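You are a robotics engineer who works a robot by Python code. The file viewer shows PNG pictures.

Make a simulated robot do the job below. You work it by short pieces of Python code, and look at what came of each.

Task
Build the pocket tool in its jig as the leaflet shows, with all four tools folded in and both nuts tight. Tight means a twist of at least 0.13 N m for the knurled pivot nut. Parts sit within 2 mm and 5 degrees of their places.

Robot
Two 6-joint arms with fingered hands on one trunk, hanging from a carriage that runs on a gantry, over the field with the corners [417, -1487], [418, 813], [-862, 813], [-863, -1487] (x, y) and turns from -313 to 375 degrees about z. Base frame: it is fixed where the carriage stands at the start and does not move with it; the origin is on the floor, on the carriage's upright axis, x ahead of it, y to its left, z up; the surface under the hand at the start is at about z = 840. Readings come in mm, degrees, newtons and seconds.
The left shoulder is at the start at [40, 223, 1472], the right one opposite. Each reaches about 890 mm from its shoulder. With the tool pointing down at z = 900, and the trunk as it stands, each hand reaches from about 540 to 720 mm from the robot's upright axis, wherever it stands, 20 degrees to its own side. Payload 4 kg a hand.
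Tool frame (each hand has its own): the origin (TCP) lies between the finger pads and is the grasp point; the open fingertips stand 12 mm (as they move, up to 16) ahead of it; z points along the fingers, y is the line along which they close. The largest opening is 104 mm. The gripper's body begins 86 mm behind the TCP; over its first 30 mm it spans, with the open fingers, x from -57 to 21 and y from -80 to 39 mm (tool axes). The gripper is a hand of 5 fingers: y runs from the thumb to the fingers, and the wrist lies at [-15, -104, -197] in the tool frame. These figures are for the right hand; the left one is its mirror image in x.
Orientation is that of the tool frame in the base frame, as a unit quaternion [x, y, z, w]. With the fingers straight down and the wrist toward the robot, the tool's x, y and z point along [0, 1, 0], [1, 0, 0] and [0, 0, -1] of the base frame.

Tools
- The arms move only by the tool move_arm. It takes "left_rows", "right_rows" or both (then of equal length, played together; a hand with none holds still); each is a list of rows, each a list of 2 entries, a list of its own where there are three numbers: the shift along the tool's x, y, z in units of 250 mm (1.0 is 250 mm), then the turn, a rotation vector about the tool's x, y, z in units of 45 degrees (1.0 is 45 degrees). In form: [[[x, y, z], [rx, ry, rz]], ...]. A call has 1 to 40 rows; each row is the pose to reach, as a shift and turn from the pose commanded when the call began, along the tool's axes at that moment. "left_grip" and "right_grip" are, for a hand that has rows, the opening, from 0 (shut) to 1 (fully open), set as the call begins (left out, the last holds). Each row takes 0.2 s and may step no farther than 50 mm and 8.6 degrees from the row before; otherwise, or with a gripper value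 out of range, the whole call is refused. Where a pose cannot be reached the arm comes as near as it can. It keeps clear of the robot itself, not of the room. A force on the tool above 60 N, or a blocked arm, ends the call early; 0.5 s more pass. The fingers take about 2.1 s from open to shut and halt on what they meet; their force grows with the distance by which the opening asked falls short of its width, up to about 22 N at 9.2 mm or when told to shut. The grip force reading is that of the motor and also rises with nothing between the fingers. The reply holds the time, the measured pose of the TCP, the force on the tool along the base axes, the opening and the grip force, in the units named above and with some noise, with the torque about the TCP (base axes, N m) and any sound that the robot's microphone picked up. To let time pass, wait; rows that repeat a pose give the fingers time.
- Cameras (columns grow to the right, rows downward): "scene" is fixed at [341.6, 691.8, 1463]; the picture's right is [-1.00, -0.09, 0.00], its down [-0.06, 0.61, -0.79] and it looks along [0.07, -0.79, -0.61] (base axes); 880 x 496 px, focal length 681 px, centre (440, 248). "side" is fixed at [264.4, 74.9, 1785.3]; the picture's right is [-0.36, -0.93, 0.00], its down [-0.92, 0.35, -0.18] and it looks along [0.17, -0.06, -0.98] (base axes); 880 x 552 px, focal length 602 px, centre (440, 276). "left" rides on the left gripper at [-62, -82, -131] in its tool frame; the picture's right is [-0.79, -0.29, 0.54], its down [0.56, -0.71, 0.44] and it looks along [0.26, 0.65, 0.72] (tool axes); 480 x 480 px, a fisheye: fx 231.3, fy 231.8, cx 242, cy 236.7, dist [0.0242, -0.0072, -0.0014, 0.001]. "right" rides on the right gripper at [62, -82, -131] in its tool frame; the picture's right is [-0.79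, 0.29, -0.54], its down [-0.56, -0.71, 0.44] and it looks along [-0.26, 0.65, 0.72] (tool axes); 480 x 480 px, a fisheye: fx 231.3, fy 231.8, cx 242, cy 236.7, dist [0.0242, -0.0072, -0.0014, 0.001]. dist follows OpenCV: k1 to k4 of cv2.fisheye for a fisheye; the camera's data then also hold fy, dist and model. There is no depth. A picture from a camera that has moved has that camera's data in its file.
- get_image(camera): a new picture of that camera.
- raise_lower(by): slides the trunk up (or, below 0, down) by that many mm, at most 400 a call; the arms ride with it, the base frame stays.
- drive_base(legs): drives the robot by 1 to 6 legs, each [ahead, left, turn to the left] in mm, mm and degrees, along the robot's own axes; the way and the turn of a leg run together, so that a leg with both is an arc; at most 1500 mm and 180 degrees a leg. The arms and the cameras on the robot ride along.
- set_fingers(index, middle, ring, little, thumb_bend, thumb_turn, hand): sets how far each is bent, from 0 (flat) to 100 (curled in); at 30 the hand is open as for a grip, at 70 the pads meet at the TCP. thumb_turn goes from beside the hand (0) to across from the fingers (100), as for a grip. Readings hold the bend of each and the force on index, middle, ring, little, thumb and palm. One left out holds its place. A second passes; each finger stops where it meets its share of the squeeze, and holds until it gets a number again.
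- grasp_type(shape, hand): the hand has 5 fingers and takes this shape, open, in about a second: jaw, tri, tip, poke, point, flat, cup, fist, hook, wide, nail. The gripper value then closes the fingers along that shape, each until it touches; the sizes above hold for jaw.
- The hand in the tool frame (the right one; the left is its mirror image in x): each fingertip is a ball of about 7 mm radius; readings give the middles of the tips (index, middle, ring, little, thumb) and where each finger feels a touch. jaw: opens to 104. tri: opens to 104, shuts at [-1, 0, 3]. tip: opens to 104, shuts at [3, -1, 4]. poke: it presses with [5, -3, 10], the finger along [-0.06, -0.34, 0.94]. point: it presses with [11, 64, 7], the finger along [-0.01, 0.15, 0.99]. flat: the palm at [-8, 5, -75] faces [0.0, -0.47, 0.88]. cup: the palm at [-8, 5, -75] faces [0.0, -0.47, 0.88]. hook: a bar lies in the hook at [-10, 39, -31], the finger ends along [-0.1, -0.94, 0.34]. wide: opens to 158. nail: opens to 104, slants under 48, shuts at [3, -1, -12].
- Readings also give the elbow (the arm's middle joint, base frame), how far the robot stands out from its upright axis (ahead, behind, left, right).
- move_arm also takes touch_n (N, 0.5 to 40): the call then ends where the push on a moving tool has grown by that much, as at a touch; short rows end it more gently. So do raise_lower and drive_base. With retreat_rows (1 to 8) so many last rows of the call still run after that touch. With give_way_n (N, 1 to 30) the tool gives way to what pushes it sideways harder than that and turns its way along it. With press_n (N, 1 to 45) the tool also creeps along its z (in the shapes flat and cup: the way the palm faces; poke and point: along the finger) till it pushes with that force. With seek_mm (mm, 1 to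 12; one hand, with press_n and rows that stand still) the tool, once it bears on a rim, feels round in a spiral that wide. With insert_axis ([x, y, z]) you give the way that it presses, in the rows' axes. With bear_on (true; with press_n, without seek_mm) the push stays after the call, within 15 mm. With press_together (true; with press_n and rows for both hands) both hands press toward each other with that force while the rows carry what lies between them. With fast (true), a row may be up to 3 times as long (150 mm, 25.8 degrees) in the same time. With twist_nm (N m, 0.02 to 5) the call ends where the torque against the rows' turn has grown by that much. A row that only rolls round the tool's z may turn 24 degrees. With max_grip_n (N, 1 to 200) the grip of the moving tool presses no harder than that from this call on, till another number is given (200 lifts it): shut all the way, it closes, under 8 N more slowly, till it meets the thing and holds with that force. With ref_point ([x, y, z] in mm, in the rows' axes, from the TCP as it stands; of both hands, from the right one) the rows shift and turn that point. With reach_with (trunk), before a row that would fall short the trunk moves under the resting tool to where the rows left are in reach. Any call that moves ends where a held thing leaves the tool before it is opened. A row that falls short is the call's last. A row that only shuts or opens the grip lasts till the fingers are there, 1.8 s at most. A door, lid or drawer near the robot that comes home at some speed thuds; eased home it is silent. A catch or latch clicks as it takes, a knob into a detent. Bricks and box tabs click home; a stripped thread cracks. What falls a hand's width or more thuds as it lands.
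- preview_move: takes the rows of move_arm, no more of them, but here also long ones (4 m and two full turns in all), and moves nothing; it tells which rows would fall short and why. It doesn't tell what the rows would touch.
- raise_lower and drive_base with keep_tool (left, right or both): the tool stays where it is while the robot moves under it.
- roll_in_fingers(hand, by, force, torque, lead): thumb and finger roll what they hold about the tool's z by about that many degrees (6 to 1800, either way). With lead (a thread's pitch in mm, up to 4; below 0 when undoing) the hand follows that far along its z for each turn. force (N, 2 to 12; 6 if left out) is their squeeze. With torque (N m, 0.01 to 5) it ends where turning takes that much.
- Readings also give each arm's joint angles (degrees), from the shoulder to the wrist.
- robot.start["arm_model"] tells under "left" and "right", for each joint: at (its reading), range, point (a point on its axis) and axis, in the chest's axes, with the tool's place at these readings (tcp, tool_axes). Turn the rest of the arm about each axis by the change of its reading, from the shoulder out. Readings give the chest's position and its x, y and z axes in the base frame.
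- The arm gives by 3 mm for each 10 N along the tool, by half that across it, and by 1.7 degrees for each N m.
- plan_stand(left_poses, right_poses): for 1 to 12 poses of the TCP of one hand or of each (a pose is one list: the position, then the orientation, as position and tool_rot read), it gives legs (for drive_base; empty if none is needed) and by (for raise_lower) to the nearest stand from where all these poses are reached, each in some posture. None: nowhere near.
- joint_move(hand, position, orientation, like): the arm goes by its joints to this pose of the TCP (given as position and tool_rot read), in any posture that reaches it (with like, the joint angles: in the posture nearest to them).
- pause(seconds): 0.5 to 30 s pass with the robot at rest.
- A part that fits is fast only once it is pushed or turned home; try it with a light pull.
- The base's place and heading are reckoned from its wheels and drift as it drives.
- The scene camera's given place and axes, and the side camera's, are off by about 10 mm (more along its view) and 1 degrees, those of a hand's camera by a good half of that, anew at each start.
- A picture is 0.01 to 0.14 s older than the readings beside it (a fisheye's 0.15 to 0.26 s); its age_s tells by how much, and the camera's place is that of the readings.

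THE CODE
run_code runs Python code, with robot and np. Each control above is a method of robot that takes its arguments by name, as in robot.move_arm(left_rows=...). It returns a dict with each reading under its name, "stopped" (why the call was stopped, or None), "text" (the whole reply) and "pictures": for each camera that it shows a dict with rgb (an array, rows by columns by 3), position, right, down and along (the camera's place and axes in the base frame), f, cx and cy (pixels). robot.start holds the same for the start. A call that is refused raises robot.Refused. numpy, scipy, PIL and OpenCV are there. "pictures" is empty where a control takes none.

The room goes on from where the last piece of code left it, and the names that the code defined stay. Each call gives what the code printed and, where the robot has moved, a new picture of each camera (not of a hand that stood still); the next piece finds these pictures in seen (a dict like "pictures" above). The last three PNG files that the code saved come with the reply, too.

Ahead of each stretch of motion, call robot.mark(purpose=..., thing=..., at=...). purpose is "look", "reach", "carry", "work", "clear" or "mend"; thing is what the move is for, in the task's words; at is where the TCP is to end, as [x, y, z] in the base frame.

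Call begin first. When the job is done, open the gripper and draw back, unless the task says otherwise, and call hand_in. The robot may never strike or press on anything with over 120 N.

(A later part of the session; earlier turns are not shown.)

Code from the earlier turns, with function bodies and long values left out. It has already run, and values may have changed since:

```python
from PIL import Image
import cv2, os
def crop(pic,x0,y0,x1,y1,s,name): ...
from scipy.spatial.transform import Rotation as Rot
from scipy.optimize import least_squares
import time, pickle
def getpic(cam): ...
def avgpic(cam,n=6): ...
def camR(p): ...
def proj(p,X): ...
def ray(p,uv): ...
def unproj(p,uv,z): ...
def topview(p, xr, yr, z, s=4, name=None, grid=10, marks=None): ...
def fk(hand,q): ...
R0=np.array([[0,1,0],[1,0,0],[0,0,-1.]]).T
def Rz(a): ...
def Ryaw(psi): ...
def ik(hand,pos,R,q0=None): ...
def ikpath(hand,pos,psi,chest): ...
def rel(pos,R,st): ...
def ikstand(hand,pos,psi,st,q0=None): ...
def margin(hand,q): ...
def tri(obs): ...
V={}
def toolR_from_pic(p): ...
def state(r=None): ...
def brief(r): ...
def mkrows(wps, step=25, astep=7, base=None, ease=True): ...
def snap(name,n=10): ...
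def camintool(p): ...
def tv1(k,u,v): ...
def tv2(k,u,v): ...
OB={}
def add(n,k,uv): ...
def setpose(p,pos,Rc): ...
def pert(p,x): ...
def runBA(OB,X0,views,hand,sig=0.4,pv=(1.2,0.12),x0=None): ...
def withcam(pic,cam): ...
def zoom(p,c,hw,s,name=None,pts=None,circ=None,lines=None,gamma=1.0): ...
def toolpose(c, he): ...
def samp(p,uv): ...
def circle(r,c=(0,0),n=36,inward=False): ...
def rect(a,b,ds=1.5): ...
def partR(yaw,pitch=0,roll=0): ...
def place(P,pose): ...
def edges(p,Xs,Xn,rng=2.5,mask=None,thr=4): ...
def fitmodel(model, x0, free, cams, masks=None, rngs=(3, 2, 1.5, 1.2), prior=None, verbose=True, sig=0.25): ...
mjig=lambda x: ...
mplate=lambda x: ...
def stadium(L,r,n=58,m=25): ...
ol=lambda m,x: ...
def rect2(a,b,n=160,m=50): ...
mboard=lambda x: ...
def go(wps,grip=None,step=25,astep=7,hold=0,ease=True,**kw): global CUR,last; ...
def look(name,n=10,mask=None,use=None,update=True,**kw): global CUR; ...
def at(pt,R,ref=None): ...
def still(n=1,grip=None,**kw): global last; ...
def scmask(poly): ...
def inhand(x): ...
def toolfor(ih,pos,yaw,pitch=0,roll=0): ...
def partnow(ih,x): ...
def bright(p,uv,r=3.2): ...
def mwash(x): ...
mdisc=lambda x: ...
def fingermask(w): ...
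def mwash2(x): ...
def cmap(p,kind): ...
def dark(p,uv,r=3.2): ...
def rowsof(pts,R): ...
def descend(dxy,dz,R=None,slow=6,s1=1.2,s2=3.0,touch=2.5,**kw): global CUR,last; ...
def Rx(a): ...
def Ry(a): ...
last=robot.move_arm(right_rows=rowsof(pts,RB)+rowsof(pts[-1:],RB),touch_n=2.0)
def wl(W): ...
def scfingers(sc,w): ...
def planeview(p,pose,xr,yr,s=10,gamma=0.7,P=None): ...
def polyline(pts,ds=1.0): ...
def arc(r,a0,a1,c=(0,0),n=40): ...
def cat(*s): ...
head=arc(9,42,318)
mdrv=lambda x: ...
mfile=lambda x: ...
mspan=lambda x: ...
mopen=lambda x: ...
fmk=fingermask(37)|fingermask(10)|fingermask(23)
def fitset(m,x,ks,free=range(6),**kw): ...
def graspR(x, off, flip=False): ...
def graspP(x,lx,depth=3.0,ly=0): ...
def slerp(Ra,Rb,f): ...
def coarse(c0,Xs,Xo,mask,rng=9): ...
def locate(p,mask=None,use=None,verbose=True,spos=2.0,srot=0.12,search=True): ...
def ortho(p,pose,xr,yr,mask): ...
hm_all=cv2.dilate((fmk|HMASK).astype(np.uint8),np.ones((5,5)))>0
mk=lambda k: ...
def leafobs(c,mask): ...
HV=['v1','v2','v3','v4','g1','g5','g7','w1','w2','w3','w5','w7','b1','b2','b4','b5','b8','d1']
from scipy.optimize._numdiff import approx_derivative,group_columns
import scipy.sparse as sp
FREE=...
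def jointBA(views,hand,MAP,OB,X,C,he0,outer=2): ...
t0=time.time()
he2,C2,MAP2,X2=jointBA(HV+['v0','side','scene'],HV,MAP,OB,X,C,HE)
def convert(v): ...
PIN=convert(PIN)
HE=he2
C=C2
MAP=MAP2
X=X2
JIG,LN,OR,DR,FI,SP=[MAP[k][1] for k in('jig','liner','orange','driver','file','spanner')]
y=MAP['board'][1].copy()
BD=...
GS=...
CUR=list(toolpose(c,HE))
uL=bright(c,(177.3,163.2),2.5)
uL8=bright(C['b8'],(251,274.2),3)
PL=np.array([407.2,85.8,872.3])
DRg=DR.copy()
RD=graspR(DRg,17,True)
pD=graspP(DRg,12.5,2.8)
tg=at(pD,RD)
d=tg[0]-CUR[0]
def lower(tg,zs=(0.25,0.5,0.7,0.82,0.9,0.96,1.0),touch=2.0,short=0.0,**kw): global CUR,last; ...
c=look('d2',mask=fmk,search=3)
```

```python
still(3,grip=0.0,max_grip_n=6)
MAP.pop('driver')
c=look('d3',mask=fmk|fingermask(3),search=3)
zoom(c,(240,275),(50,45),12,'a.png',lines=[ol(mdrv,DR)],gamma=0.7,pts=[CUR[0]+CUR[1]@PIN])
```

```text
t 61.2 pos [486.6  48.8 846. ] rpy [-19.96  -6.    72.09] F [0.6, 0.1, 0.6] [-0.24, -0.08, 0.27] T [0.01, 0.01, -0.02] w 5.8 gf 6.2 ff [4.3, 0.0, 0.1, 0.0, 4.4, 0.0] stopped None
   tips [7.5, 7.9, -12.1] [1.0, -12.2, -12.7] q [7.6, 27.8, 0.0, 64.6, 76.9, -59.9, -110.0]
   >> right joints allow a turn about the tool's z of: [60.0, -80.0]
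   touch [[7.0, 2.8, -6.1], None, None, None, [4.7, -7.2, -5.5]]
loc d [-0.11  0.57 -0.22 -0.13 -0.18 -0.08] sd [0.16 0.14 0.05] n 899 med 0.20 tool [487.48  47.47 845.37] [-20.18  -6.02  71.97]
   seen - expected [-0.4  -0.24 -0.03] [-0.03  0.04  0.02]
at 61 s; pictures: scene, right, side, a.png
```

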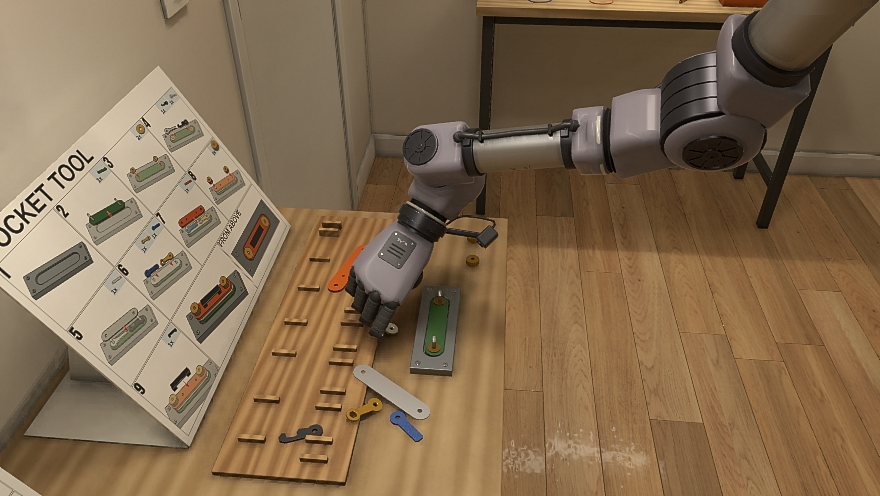

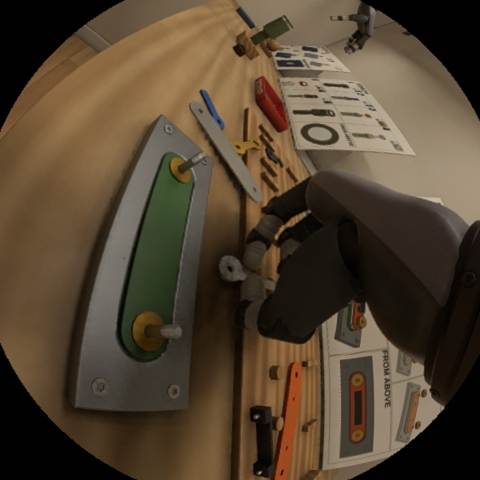

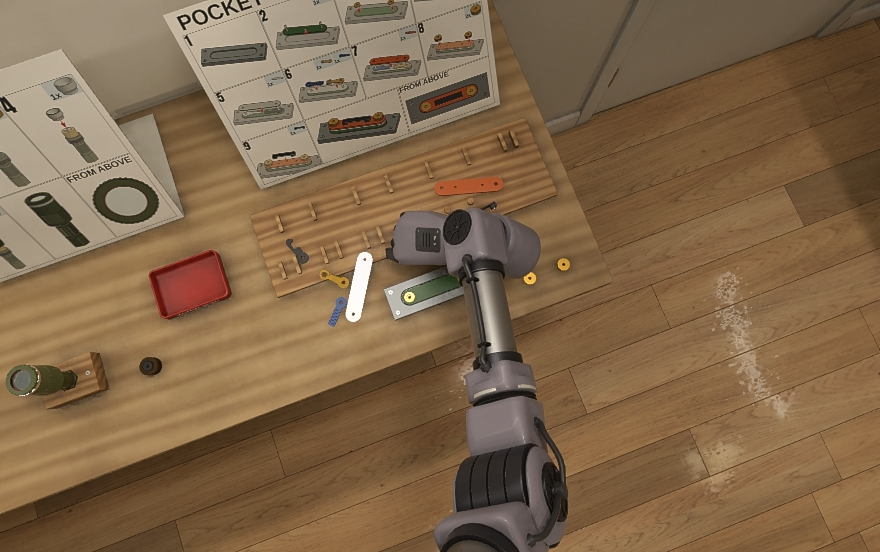

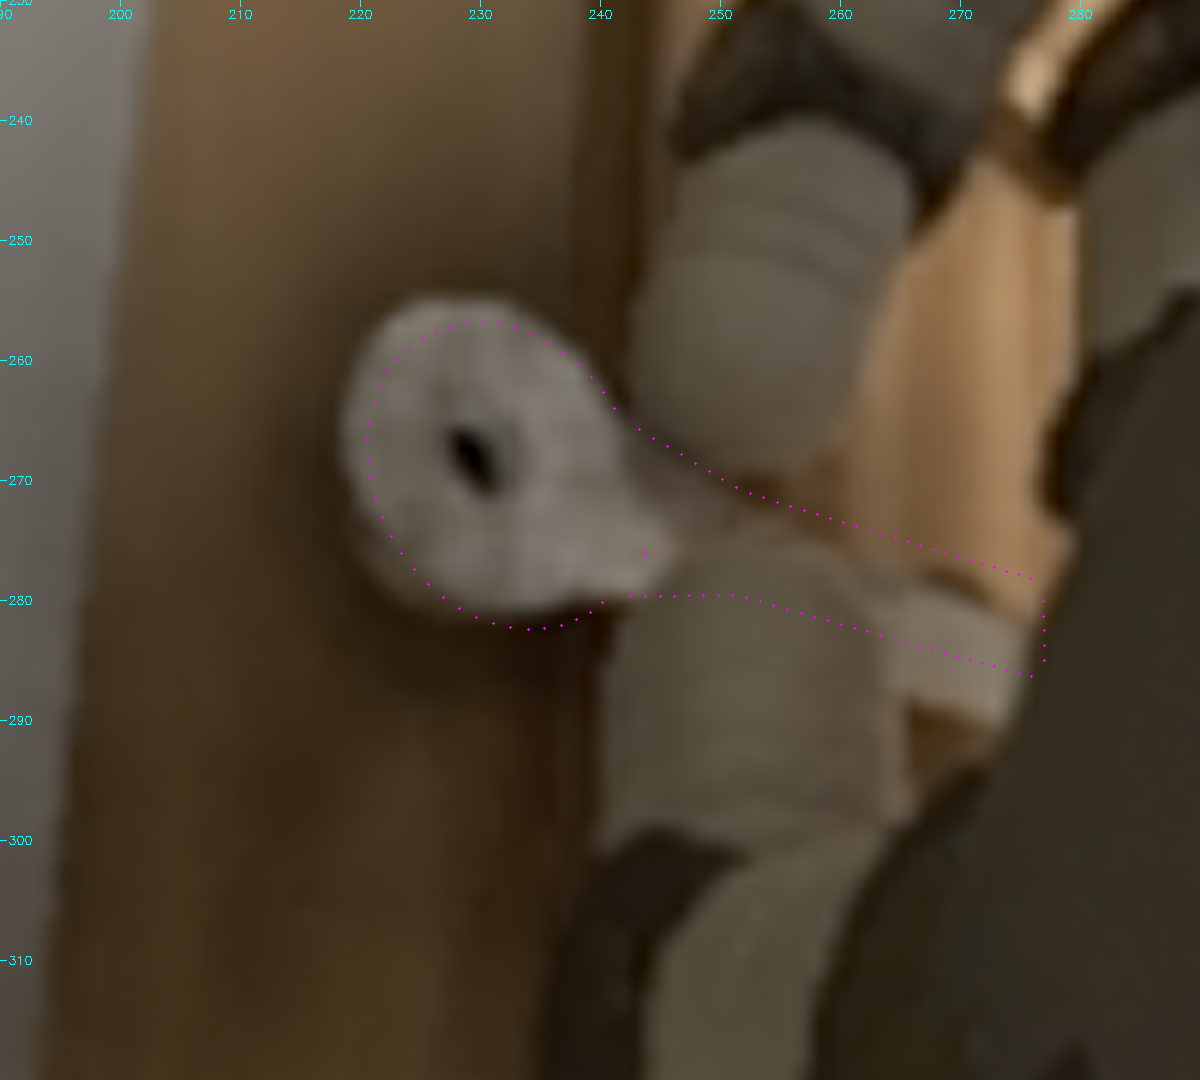

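```python
x0=DR.copy(); x0[3]-=6; x0[1]+=1.3
fm3=fingermask(5)
D3=fitmodel(mdrv,x0,range(6),[c],[fm3],rngs=(3,2,1.5,1.2),prior={0:1.5,1:1.5,2:0.8,4:6,5:6})
IH=inhand(D3); print(IH[0])
robot.mark(purpose='carry',thing='screwdriver',at=[407,70,850])
tg=toolfor(IH,PL+[0,0,14],-90); print(Rot.from_matrix(tg[1]@R0.T).as_euler('xyz',degrees=True))
go([(CUR[0]+[-3,0,16],CUR[1])],step=8,ease=False)
c=look('d4',mask=fmk|fm3,search=3)
D4=fitmodel(mdrv,partnow(IH,D3),range(6),[c],[fm3],rngs=(3,2,1.5,1.2),prior={0:1.5,1:1.5,2:0.8,4:6,5:6}); print(inhand(D4)[0])
zoom(c,(240,275),(50,45),12,'a.png',lines=[ol(mdrv,D4)],gamma=0.7,pts=[CUR[0]+CUR[1]@PIN])
```

```text
fit [467.1   49.05 845.91  -9.73  21.46   3.34] sd [0.65 0.37 0.57 1.23 1.62 1.13] [(52, 0.17)]
[18.3  -4.73 -7.83]
[ 0.5   0.71 -9.91]
t 62.2 pos [483.6  48.5 861.7] rpy [-19.98  -5.82  71.83] F [-0.3, -0.2, -0.2]  T [0.02, 0.01, -0.04] w 4.9 gf 6.0 ff [5.1, 0.0, 0.1, 0.0, 4.9, 0.0] stopped None
   tips [7.5, 7.9, -12.1] [0.0, -11.8, -12.4] q [5.0, 29.2, 0.0, 70.3, 76.7, -60.1, -105.9]
   >> right joints allow a turn about the tool's z of: [60.0, -90.0]
loc d [-0.79  2.62  2.32 -0.06 -0.19  0.03] sd [0.16 0.14 0.06] n 953 med 0.20 tool [485.61  46.71 859.66] [-20.2   -5.94  71.96]
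   seen - expected [ 1.12 -0.76 -1.71] [-0.08  0.   -0.01]
fit [465.08  48.19 859.96  -6.82  19.35   2.47] sd [0.64 0.35 0.55 1.17 1.66 1.13] [(55, 0.14)]
[18.47 -4.89 -7.65]
at 62 s; pictures: scene, right, side, a.png
```

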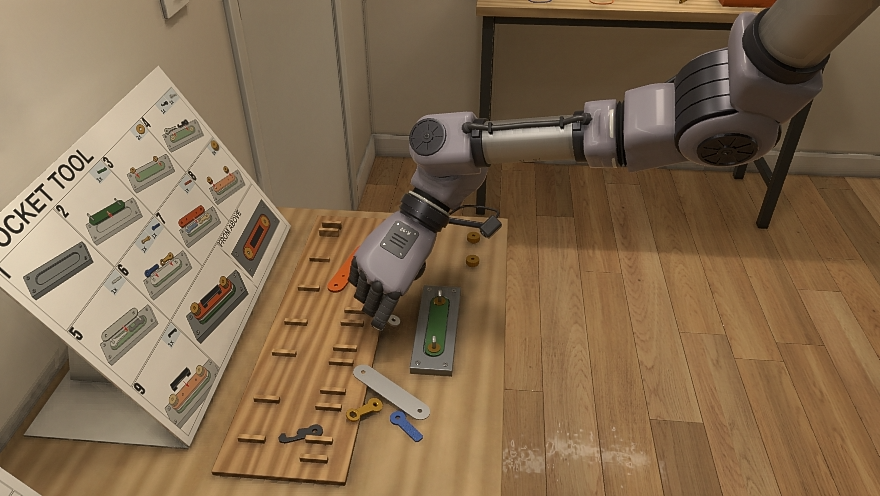

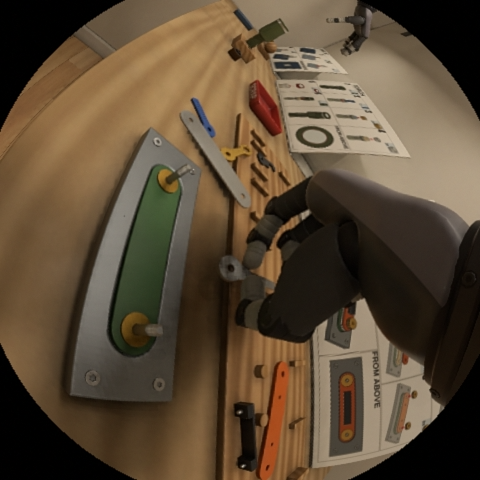

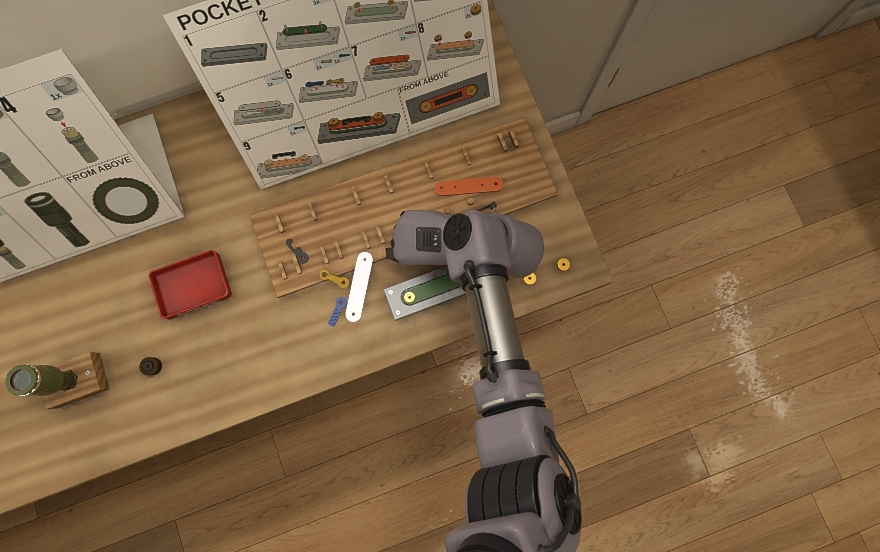

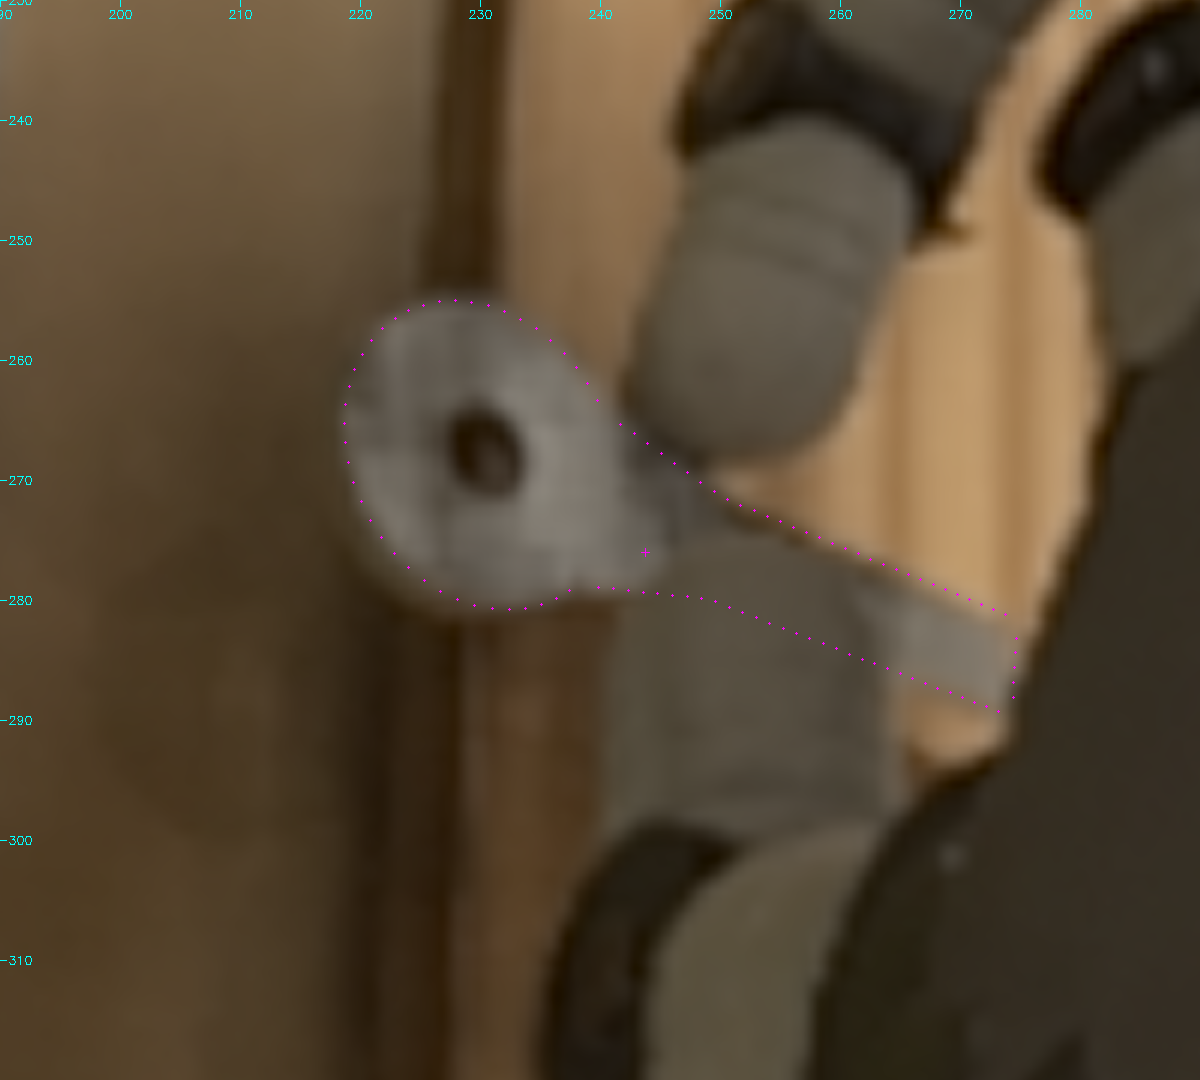

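```python
D4[3:6]=[-7.2,20,1.5]; IH=inhand(D4)
tg=toolfor(IH,PL+[0,0,10],-90)
go([(CUR[0]+[-8,3,22],slerp(CUR[1],tg[1],0.1)),(tg[0]+[6,-3,20],slerp(CUR[1],tg[1],0.95)),(tg[0]+[0,0,13],tg[1]),tg],step=14,astep=7.5,hold=1)
c=look('d5',mask=fmk|fm3,search=4)
sc=withcam(avgpic('scene',12),C['scene'])
def scfingers(sc,w):
    m=np.zeros((496,880),np.uint8); T=lambda t:tuple(np.round(proj(sc,CUR[0]+CUR[1]@np.array(t))).astype(int).tolist())
    cv2.line(m,T((8.5,w/2+4.8,-11.8)),T((13,w/2+22,-16)),1,14); cv2.line(m,T((2,-w/2-10,-13)),T((-1,-w/2-30,-12)),1,16)
    cv2.line(m,T((-6,26,-31)),T((-9,0,-31)),1,16); cv2.line(m,T((-9,0,-31)),T((-9,-8,-48)),1,16); cv2.line(m,T((-26,20,-36)),T((-26,-6,-36)),1,16)
    return m>0
D5p=partnow(IH,D4); print(D5p)
D5=fitmodel(mdrv,D5p,range(6),[c,sc],[fm3,scfingers(sc,5)],rngs=(2,1.5,1.2)); print(inhand(D5)[0])
a=zoom(c,(245,275),(35,30),10,lines=[ol(mdrv,D5)],gamma=0.6,pts=[PL,D5[:3]]); b=zoom(sc,proj(sc,D5[:3])+[0,-2],(20,20),15,lines=[ol(mdrv,D5)],gamma=0.7,pts=[PL,D5[:3],PL-[0,0,18]])
Image.fromarray(np.hstack([a,b])).save('a.png')
```

```text
t 65.6 pos [407.8  68.6 877.6] rpy [ -1.09  -0.44 -11.76] F [0.4, -0.1, -0.4]  T [0.0, -0.04, 0.01] w 3.5 gf 6.2 ff [4.8, 0.0, 0.1, 0.1, 4.4, 0.0] stopped None
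   tips [6.5, 8.3, -10.8] [0.0, -11.0, -14.0] q [-17.1, 14.1, 0.0, 97.1, 1.1, -44.0, 18.8]
   >> right joints allow a turn about the tool's z of: [160.0, -170.0]
loc d [-0.46 -0.48 -0.81 -0.03  0.05  0.08] sd [0.28 0.26 0.23] n 678 med 0.13 tool [406.17  67.58 878.1 ] [ -1.26  -0.2  -11.77]
   seen - expected [-1.94  0.99  3.13] [-0.32  0.32  0.42]
[405.16  86.82 885.33 -89.58   0.32  -0.32]
fit [406.3   87.14 883.78 -89.56  -1.09   0.55] sd [0.12 0.17 0.23 0.33 0.56 0.91] [(56, 0.29), (69, 0.21)]
[19.04 -3.85 -6.11]
at 66 s; pictures: scene, right, side, a.png
```

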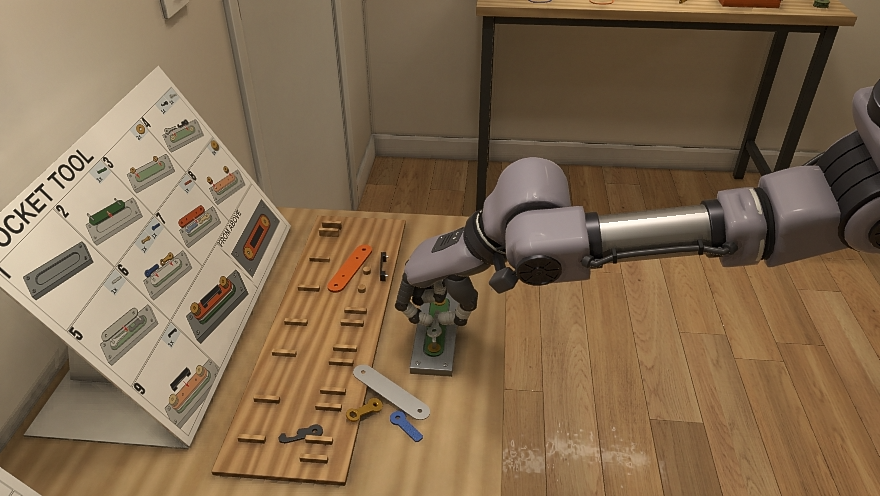

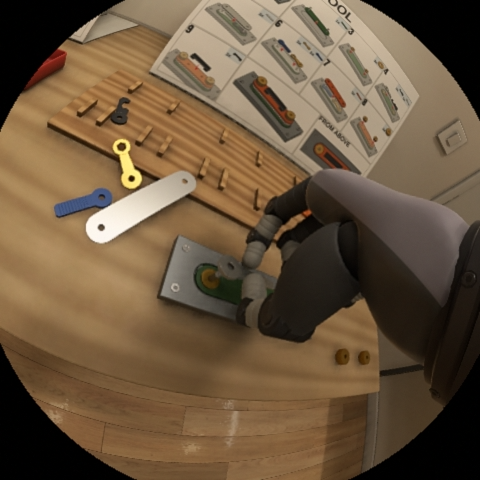

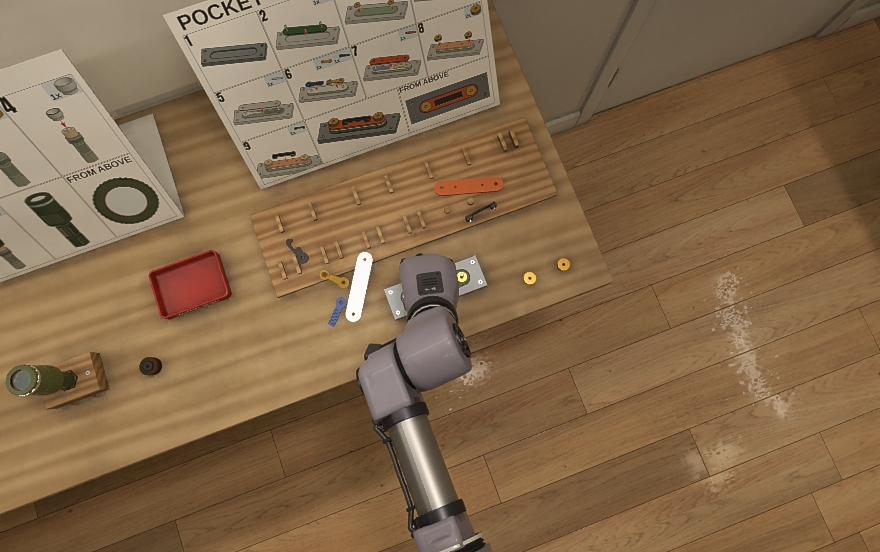

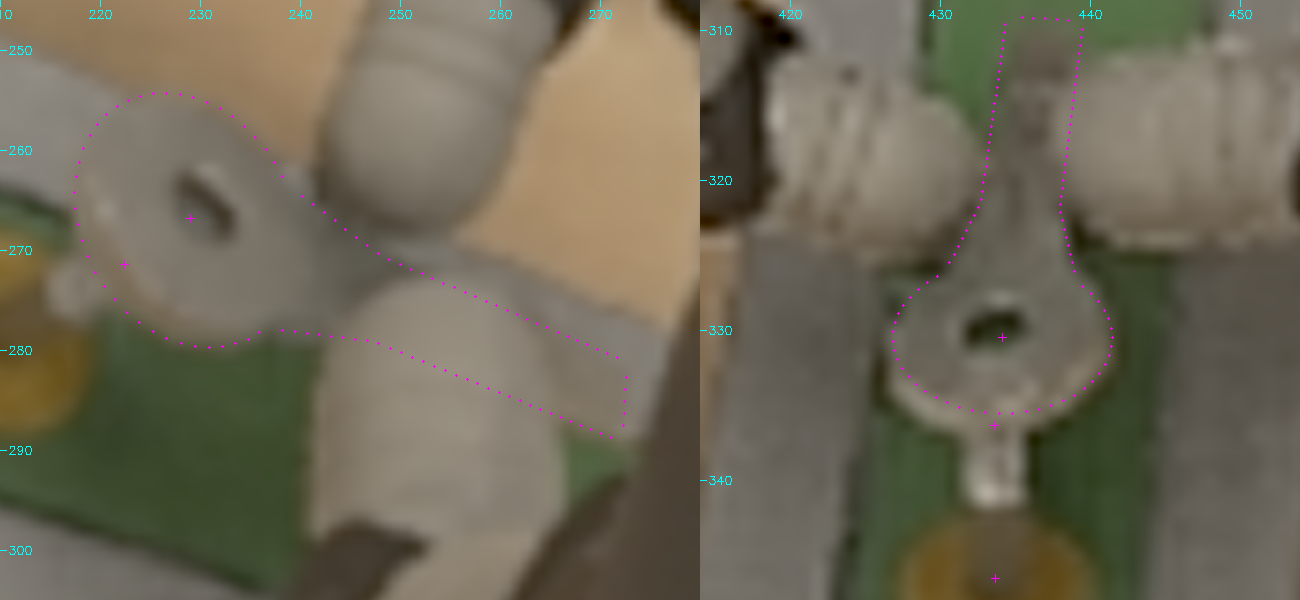

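```python
def stretch(p,cx,hw,lo=None,hi=None):
    q=dict(p); f=p['f32']; x,y=int(cx[0]),int(cx[1]); s=f[y-hw:y+hw,x-hw:x+hw]; lo=np.percentile(s,8) if lo is None else lo; hi=np.percentile(s,99.5) if hi is None else hi
    q['f32']=np.clip((f-lo)/(hi-lo)*255,0,255).astype(np.float32); return q
cA=withcam(avgpic('right',40),c); sA=withcam(avgpic('scene',40),C['scene'])
def dl(x,t=3):
    lo=x.copy(); lo[:3]-=partR(*x[3:6])[:,2]*t
    return [ol(mdrv,x),place(circle(2.8,n=20)[0],x),place(circle(2.8,n=10)[0],lo),place(head[0][::3],lo)]
res=[]
for roll in (-20,-10,10,20):
    x0=D5.copy(); x0[5]=roll
    y=fitmodel(mdrv,x0,range(6),[cA,sA],[fm3,scfingers(sc,5)],rngs=(1.5,1.2,1.0)); res.append(y)
a=zoom(stretch(cA,(232,268),18,60,150),(240,272),(30,25),14,gamma=1); b=zoom(stretch(sA,(433,330),12,50,170),(434,326),(14,17.5),20,gamma=1)
Image.fromarray(np.hstack([a,b])).save('a.png')
```

```text
fit [406.84  86.85 884.45 -90.69  -3.01  -9.41] sd [0.13 0.18 0.23 0.34 0.51 0.76] [(48, 0.26), (70, 0.17)]
fit [406.81  86.87 884.55 -90.67  -2.84  -9.09] sd [0.13 0.18 0.24 0.33 0.44 0.75] [(49, 0.25), (70, 0.18)]
fit [406.3   87.23 883.81 -89.56  -0.63   0.65] sd [0.12 0.17 0.23 0.32 0.53 0.9 ] [(58, 0.27), (69, 0.22)]
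fit [406.29  87.27 883.8  -89.48  -0.62   0.78] sd [0.12 0.17 0.24 0.32 0.52 0.94] [(56, 0.27), (69, 0.21)]
at 66 s; pictures: a.png
```

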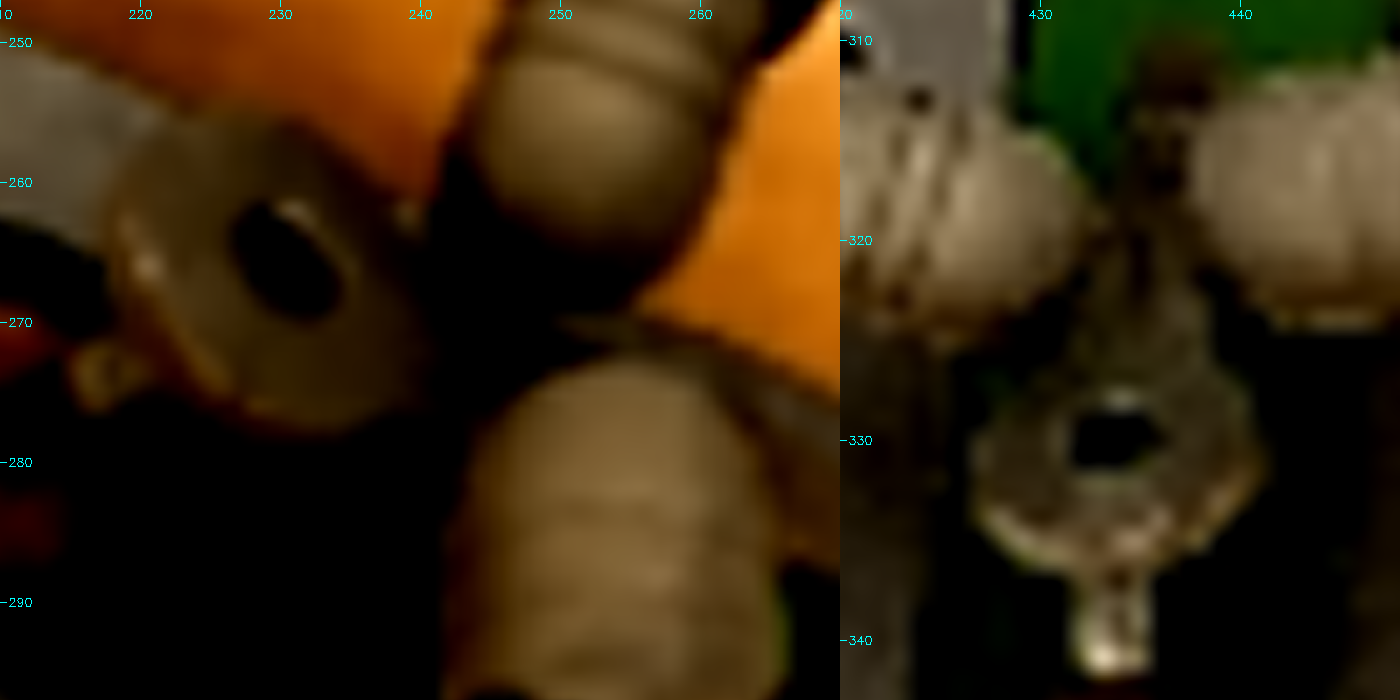

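```python
def fitpts(x0,obs,cen,shape,free=range(6),prior=None):
    # obs: [(cam, [uv...])] on the outline; cen: [(cam, uv, local xyz)]
    P=shape; free=list(free)
    def f(z):
        x=x0.copy(); x[free]=z; out=[]
        for cam,U in obs:
            u=proj(cam,place(P,x))
            for q in np.array(U,float):
                d=np.linalg.norm(u-q,axis=1); i=d.argmin(); j=i+1 if i==0 or (i+1<len(u) and d[i+1]<d[i-1]) else i-1
                t=u[j]-u[i]; t/=np.linalg.norm(t); out.append((q-u[i])@[-t[1],t[0]]*np.sign(j-i)/0.4)
        for cam,q,l in cen: out+=list((proj(cam,x[:3]+partR(*x[3:6])@l)-q)/0.25)
        if prior: out+=[(x[i]-x0[i])/s for i,s in prior.items()]
        return np.array(out)
    s=least_squares(f,x0[free]); x=x0.copy(); x[free]=s.x; print('fit',x,'sd',np.sqrt(np.diag(np.linalg.inv(s.jac.T@s.jac))),'rms',np.sqrt(np.mean(s.fun**2))); return x
x0=res[0].copy()
D5=fitpts(x0,[(c,[(220.3,258.5),(219.5,262),(220.5,266),(222.5,270),(225.5,274),(229,277),(233,278),(223,255.5),(227,254.7),(231,256),(235,259)]),(sc,[(426.9,331.5),(428,334),(431,335),(435,334.3),(438,333),(440,331),(440.3,328)])],
  [(c,(230.3,265.6),[0,0,0]),(sc,(433.7,329.8),[0,0,0])],circle(9,n=200)[0],prior={3:1,4:4})
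a=zoom(cA,(245,275),(35,25),14,lines=dl(D5),gamma=0.6); b=zoom(sA,(434,326),(12,17.5),20,lines=dl(D5),gamma=0.7)
Image.fromarray(np.hstack([a,b])).save('a.png'); print(inhand(D5)[0])
```

```text
fit [407.14  86.31 883.98 -90.7   -3.65 -12.05] sd [0.2  0.24 0.37 1.   1.58 1.08] rms 0.6691126443362476
[18.4  -2.85 -6.29]
at 66 s; pictures: a.png
```

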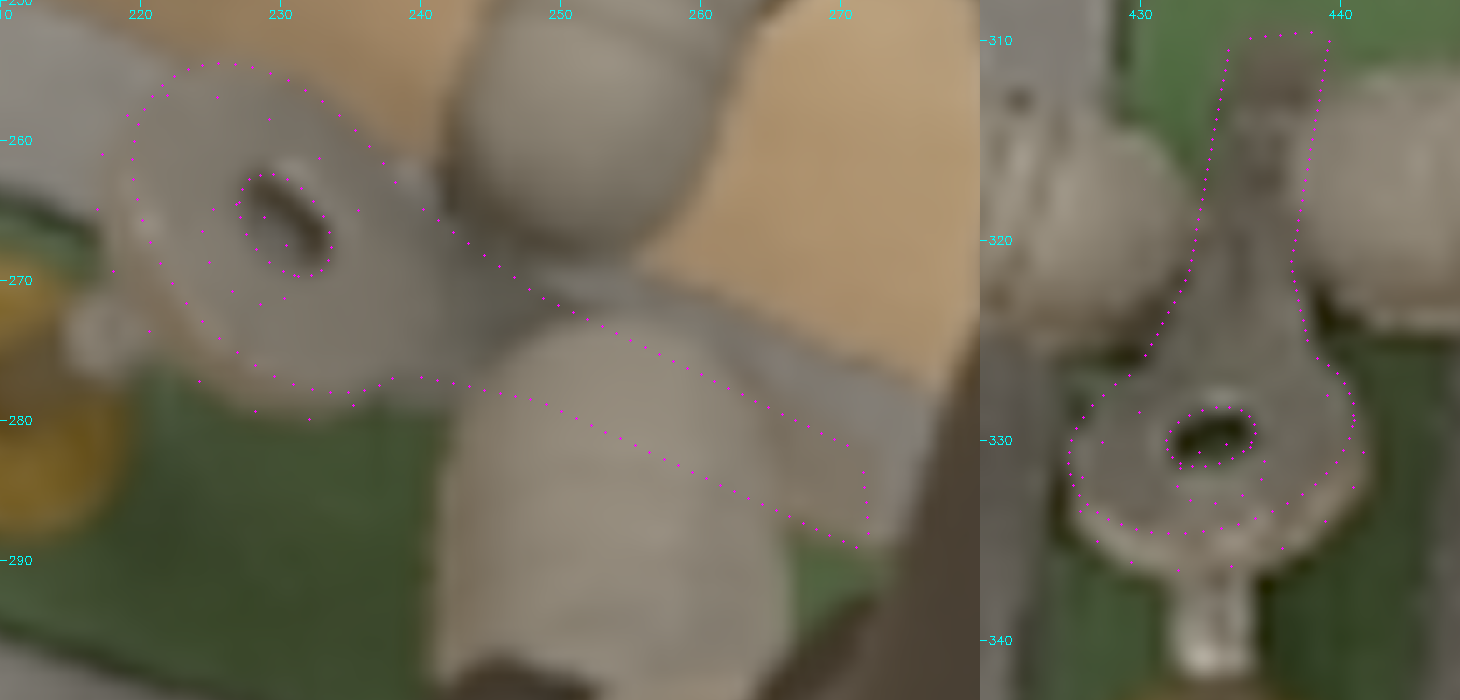

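```python
D5[3]=-90.4
IH=inhand(D5)
tg=toolfor(IH,PL+[0.1,0,4.6],-90,-1,-3)
go([(tg[0]+[0,0,5],tg[1]),tg],step=2.5,astep=5,hold=0,ease=False)
c=look('d6',n=20,mask=fmk|fm3,search=3)
sc=withcam(avgpic('scene',20),C['scene'])
D6=partnow(IH,D5); print(D6)
a=zoom(c,(245,275),(35,25),14,lines=dl(D6),gamma=0.6,pts=[PL]); b=zoom(sc,(434,332),(12,17.5),20,lines=dl(D6),gamma=0.7,pts=[PL,PL-[0,0,18]])
Image.fromarray(np.hstack([a,b])).save('a.png')
```

```text
t 66.8 pos [406.5  68.  872.1] rpy [ -1.73  -9.39 -11.75] F [-0.4, 0.7, 0.1]  T [0.03, -0.01, 0.02] w 3.0 gf 6.0 ff [5.4, 0.1, 0.0, 0.1, 4.8, 0.0] stopped None
   tips [6.5, 8.3, -10.8] [1.1, -11.3, -13.3] q [-20.3, 12.7, 0.0, 93.4, -8.6, -29.1, 25.7]
   >> right joints allow a turn about the tool's z of: [160.0, -180.0]
loc d [ 0.53 -0.66  0.5   0.02  0.01  0.12] sd [0.25 0.24 0.24] n 678 med 0.13 tool [407.13  66.21 872.26] [ -1.94  -9.18 -11.66]
   seen - expected [-0.08 -0.6   0.44] [0.19 0.38 0.02]
[407.25  85.18 877.4  -89.98  -1.19  -3.38]
at 67 s; pictures: scene, right, side, a.png
```

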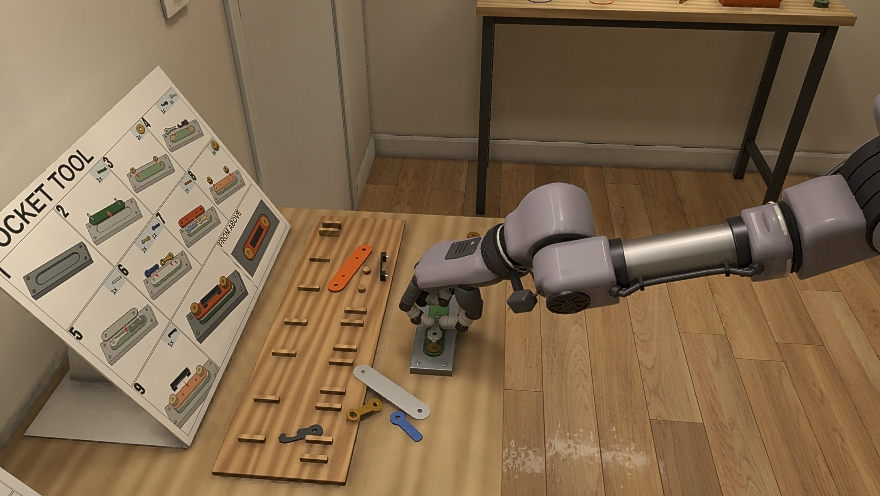

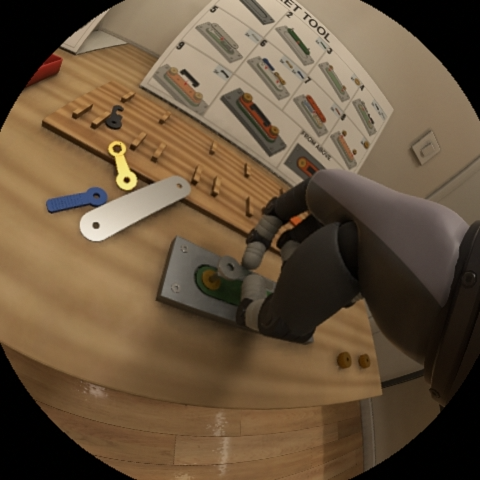

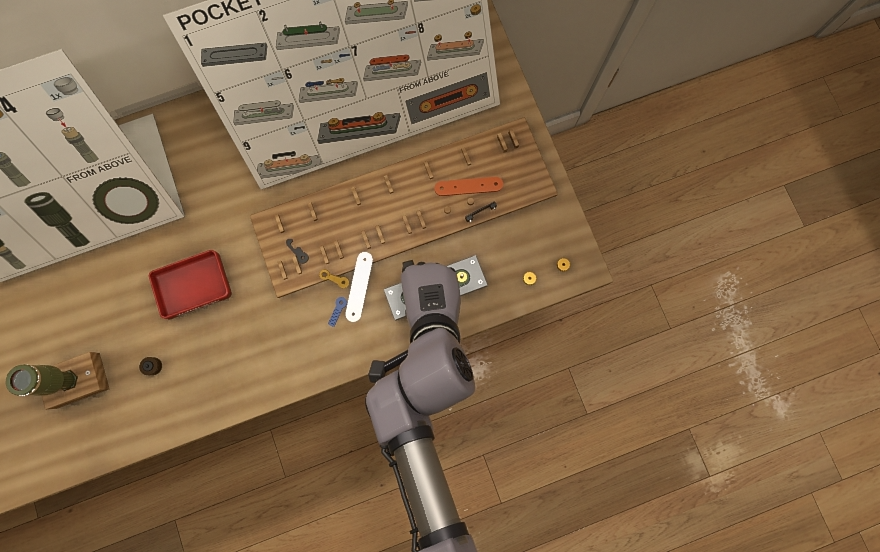

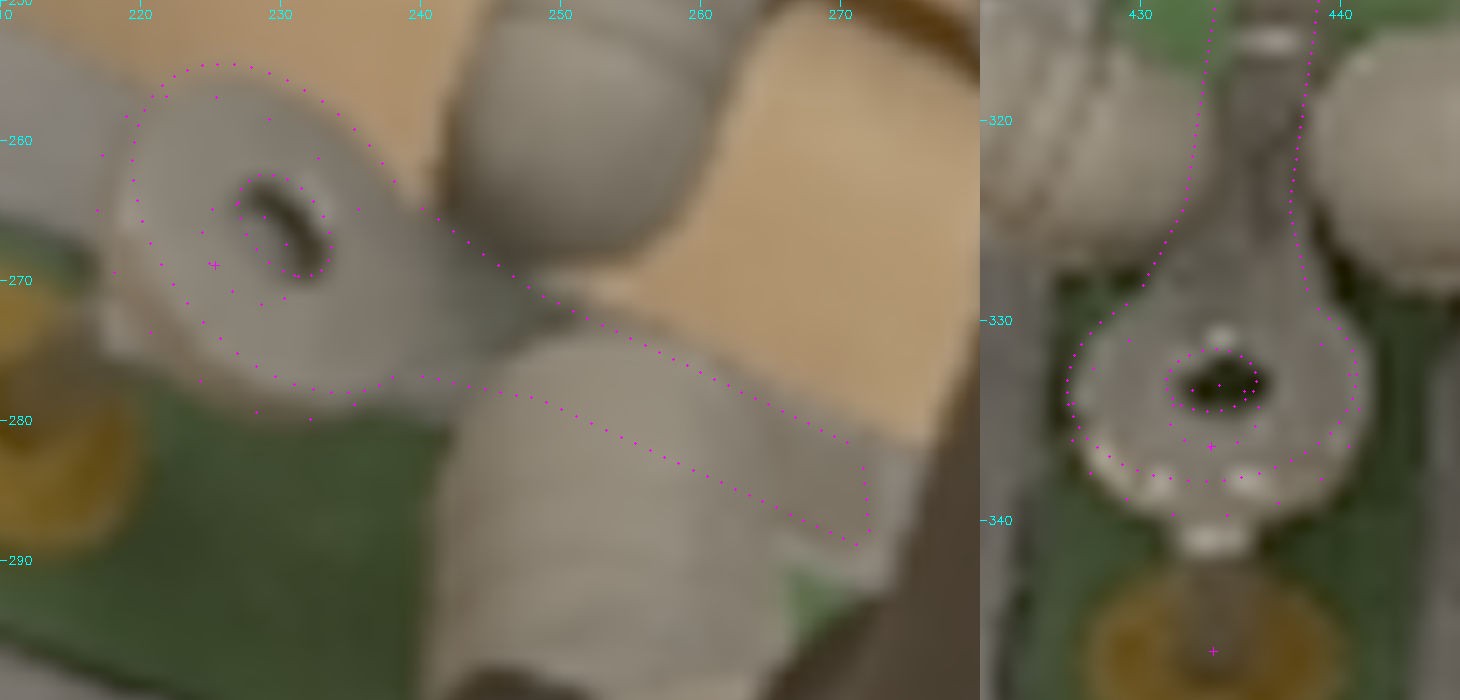

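```python
descend((0.4,0.5),21,touch=2.2,slow=7)
c=look('d7',n=15,mask=fmk|fm3,search=3)
sc=withcam(avgpic('scene',15),C['scene'])
D7=partnow(IH,D5); print(D7)
a=zoom(c,(245,275),(35,25),14,lines=dl(D7),gamma=0.6,pts=[PL]); b=zoom(sc,(434,338),(12,17.5),20,lines=dl(D7),gamma=0.7,pts=[PL,PL-[0,0,18]])
Image.fromarray(np.hstack([a,b])).save('a.png')
```

```text
t 69.3 pos [408.   68.1 859.6] rpy [ -1.74  -9.23 -11.75] F [0.9, -0.1, 0.0]  T [-0.01, 0.0, -0.03] w 4.0 gf 6.1 ff [6.5, 0.1, 0.0, 0.0, 5.0, 0.0] stopped stopped in row 10 (right hand): the force on the tool changed by as much as was asked; the commanded pose now lies on the row's line, as far along as the tool got
   tips [7.1, 7.4, -10.7] [-0.4, -12.4, -12.9] q [-19.4, 12.0, 0.0, 90.5, -9.4, -27.1, 26.0]
   >> right joints allow a turn about the tool's z of: [160.0, -180.0]
   >> stopped in row 10 (right hand): the force on the tool changed by as much as was asked; the commanded pose now lies on the row's line, as far along as the tool got
   rows 13 touch [[7.6, 2.3, -5.9], None, None, None, [4.9, -8.5, -5.2]]
loc d [ 0.27 -0.28  0.   -0.01  0.01  0.02] sd [0.23 0.21 0.22] n 650 med 0.14 tool [406.97  66.69 860.35] [ -1.97  -9.17 -11.73]
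   seen - expected [-0.55 -0.02  9.09] [-0.03  0.01 -0.07]
[407.12  85.66 865.48 -90.06  -1.16  -3.39]
at 69 s; pictures: scene, right, side, a.png
```

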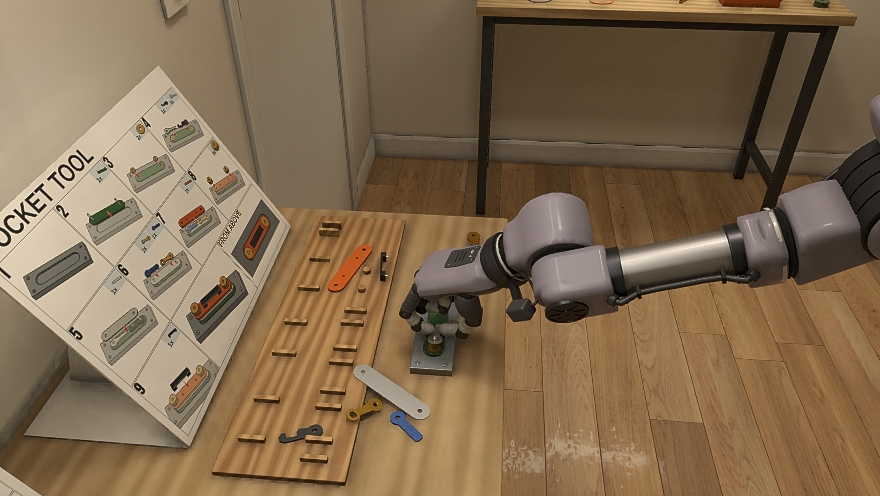

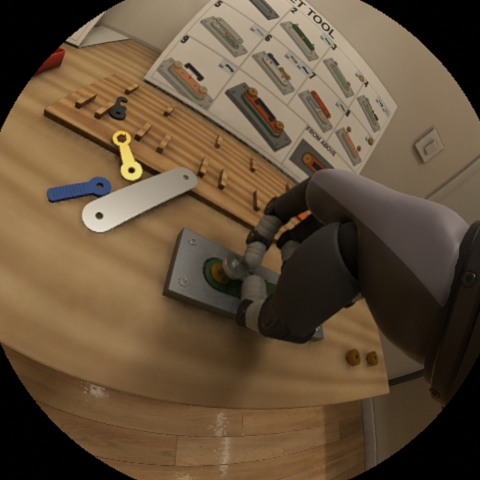

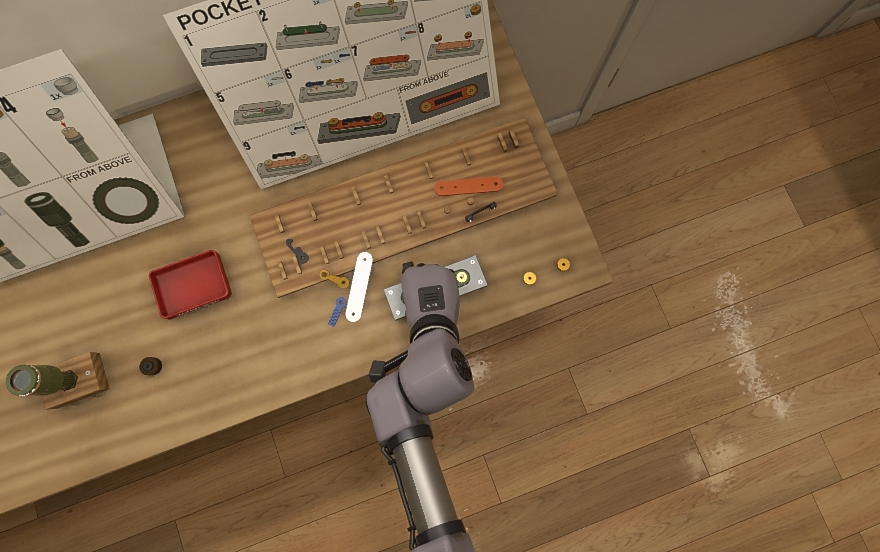

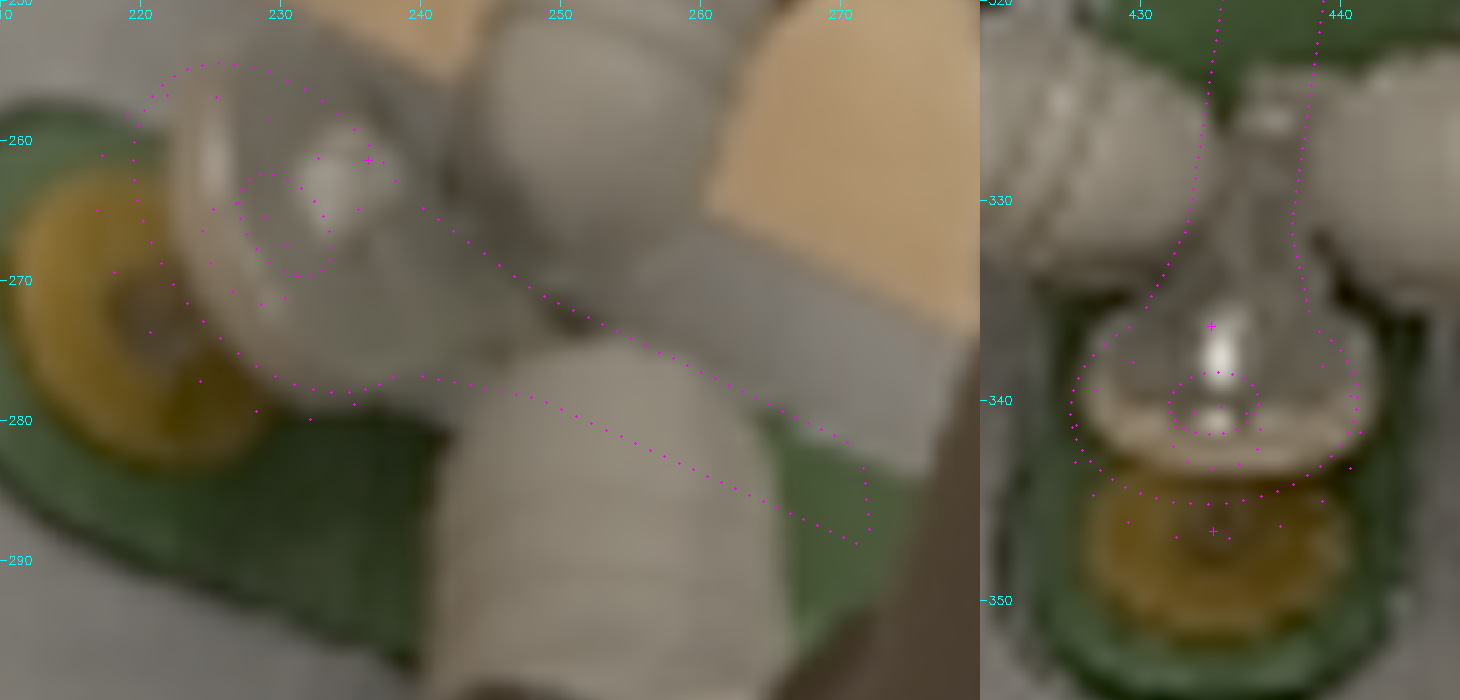

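```python
cA=withcam(avgpic('right',30),c); sA=withcam(avgpic('scene',30),C['scene'])
x0=D7.copy(); x0[2]+=3.3; x0[4]=-19; x0[5]=0
D7b=fitpts(x0,[(c,[(226.5,255),(226.6,260),(227.3,266),(229.5,272),(233,277),(238,278.5)]),(sc,[(427.5,337),(429,339.5),(434,340.8),(439,340),(441.3,337.5)])],
  [(c,(234,264.7),[0,0,0]),(sc,(434.1,337.8),[0,0,0])],circle(9,n=200)[0],prior={3:2,4:8})
a=zoom(cA,(245,275),(35,25),14,lines=dl(D7b),gamma=0.6,pts=[PL]); b=zoom(sA,(434,335),(12,17.5),20,lines=dl(D7b),gamma=0.7,pts=[PL,PL-[0,0,18]])
Image.fromarray(np.hstack([a,b])).save('a.png'); print('tip underside',D7b[:3]+partR(*D7b[3:6])@[39.6,0,-3],'pinch',CUR[0]+CUR[1]@PIN)
a=zoom(stretch(cA,(240,268),18,60,150),(250,275),(35,25),14,gamma=1); b=zoom(stretch(sA,(433,330),12,50,170),(434,335),(12,17.5),20,gamma=1)
Image.fromarray(np.hstack([a,b])).save('b.png')
```

```text
fit [406.35  85.22 869.08 -90.07 -21.09   1.14] sd [0.25 0.29 0.37 2.   1.54 1.66] rms 0.7234949442594182
tip underside [406.37  49.35 852.04] pinch [405.4   72.65 863.67]
at 69 s; pictures: a.png, b.png
```

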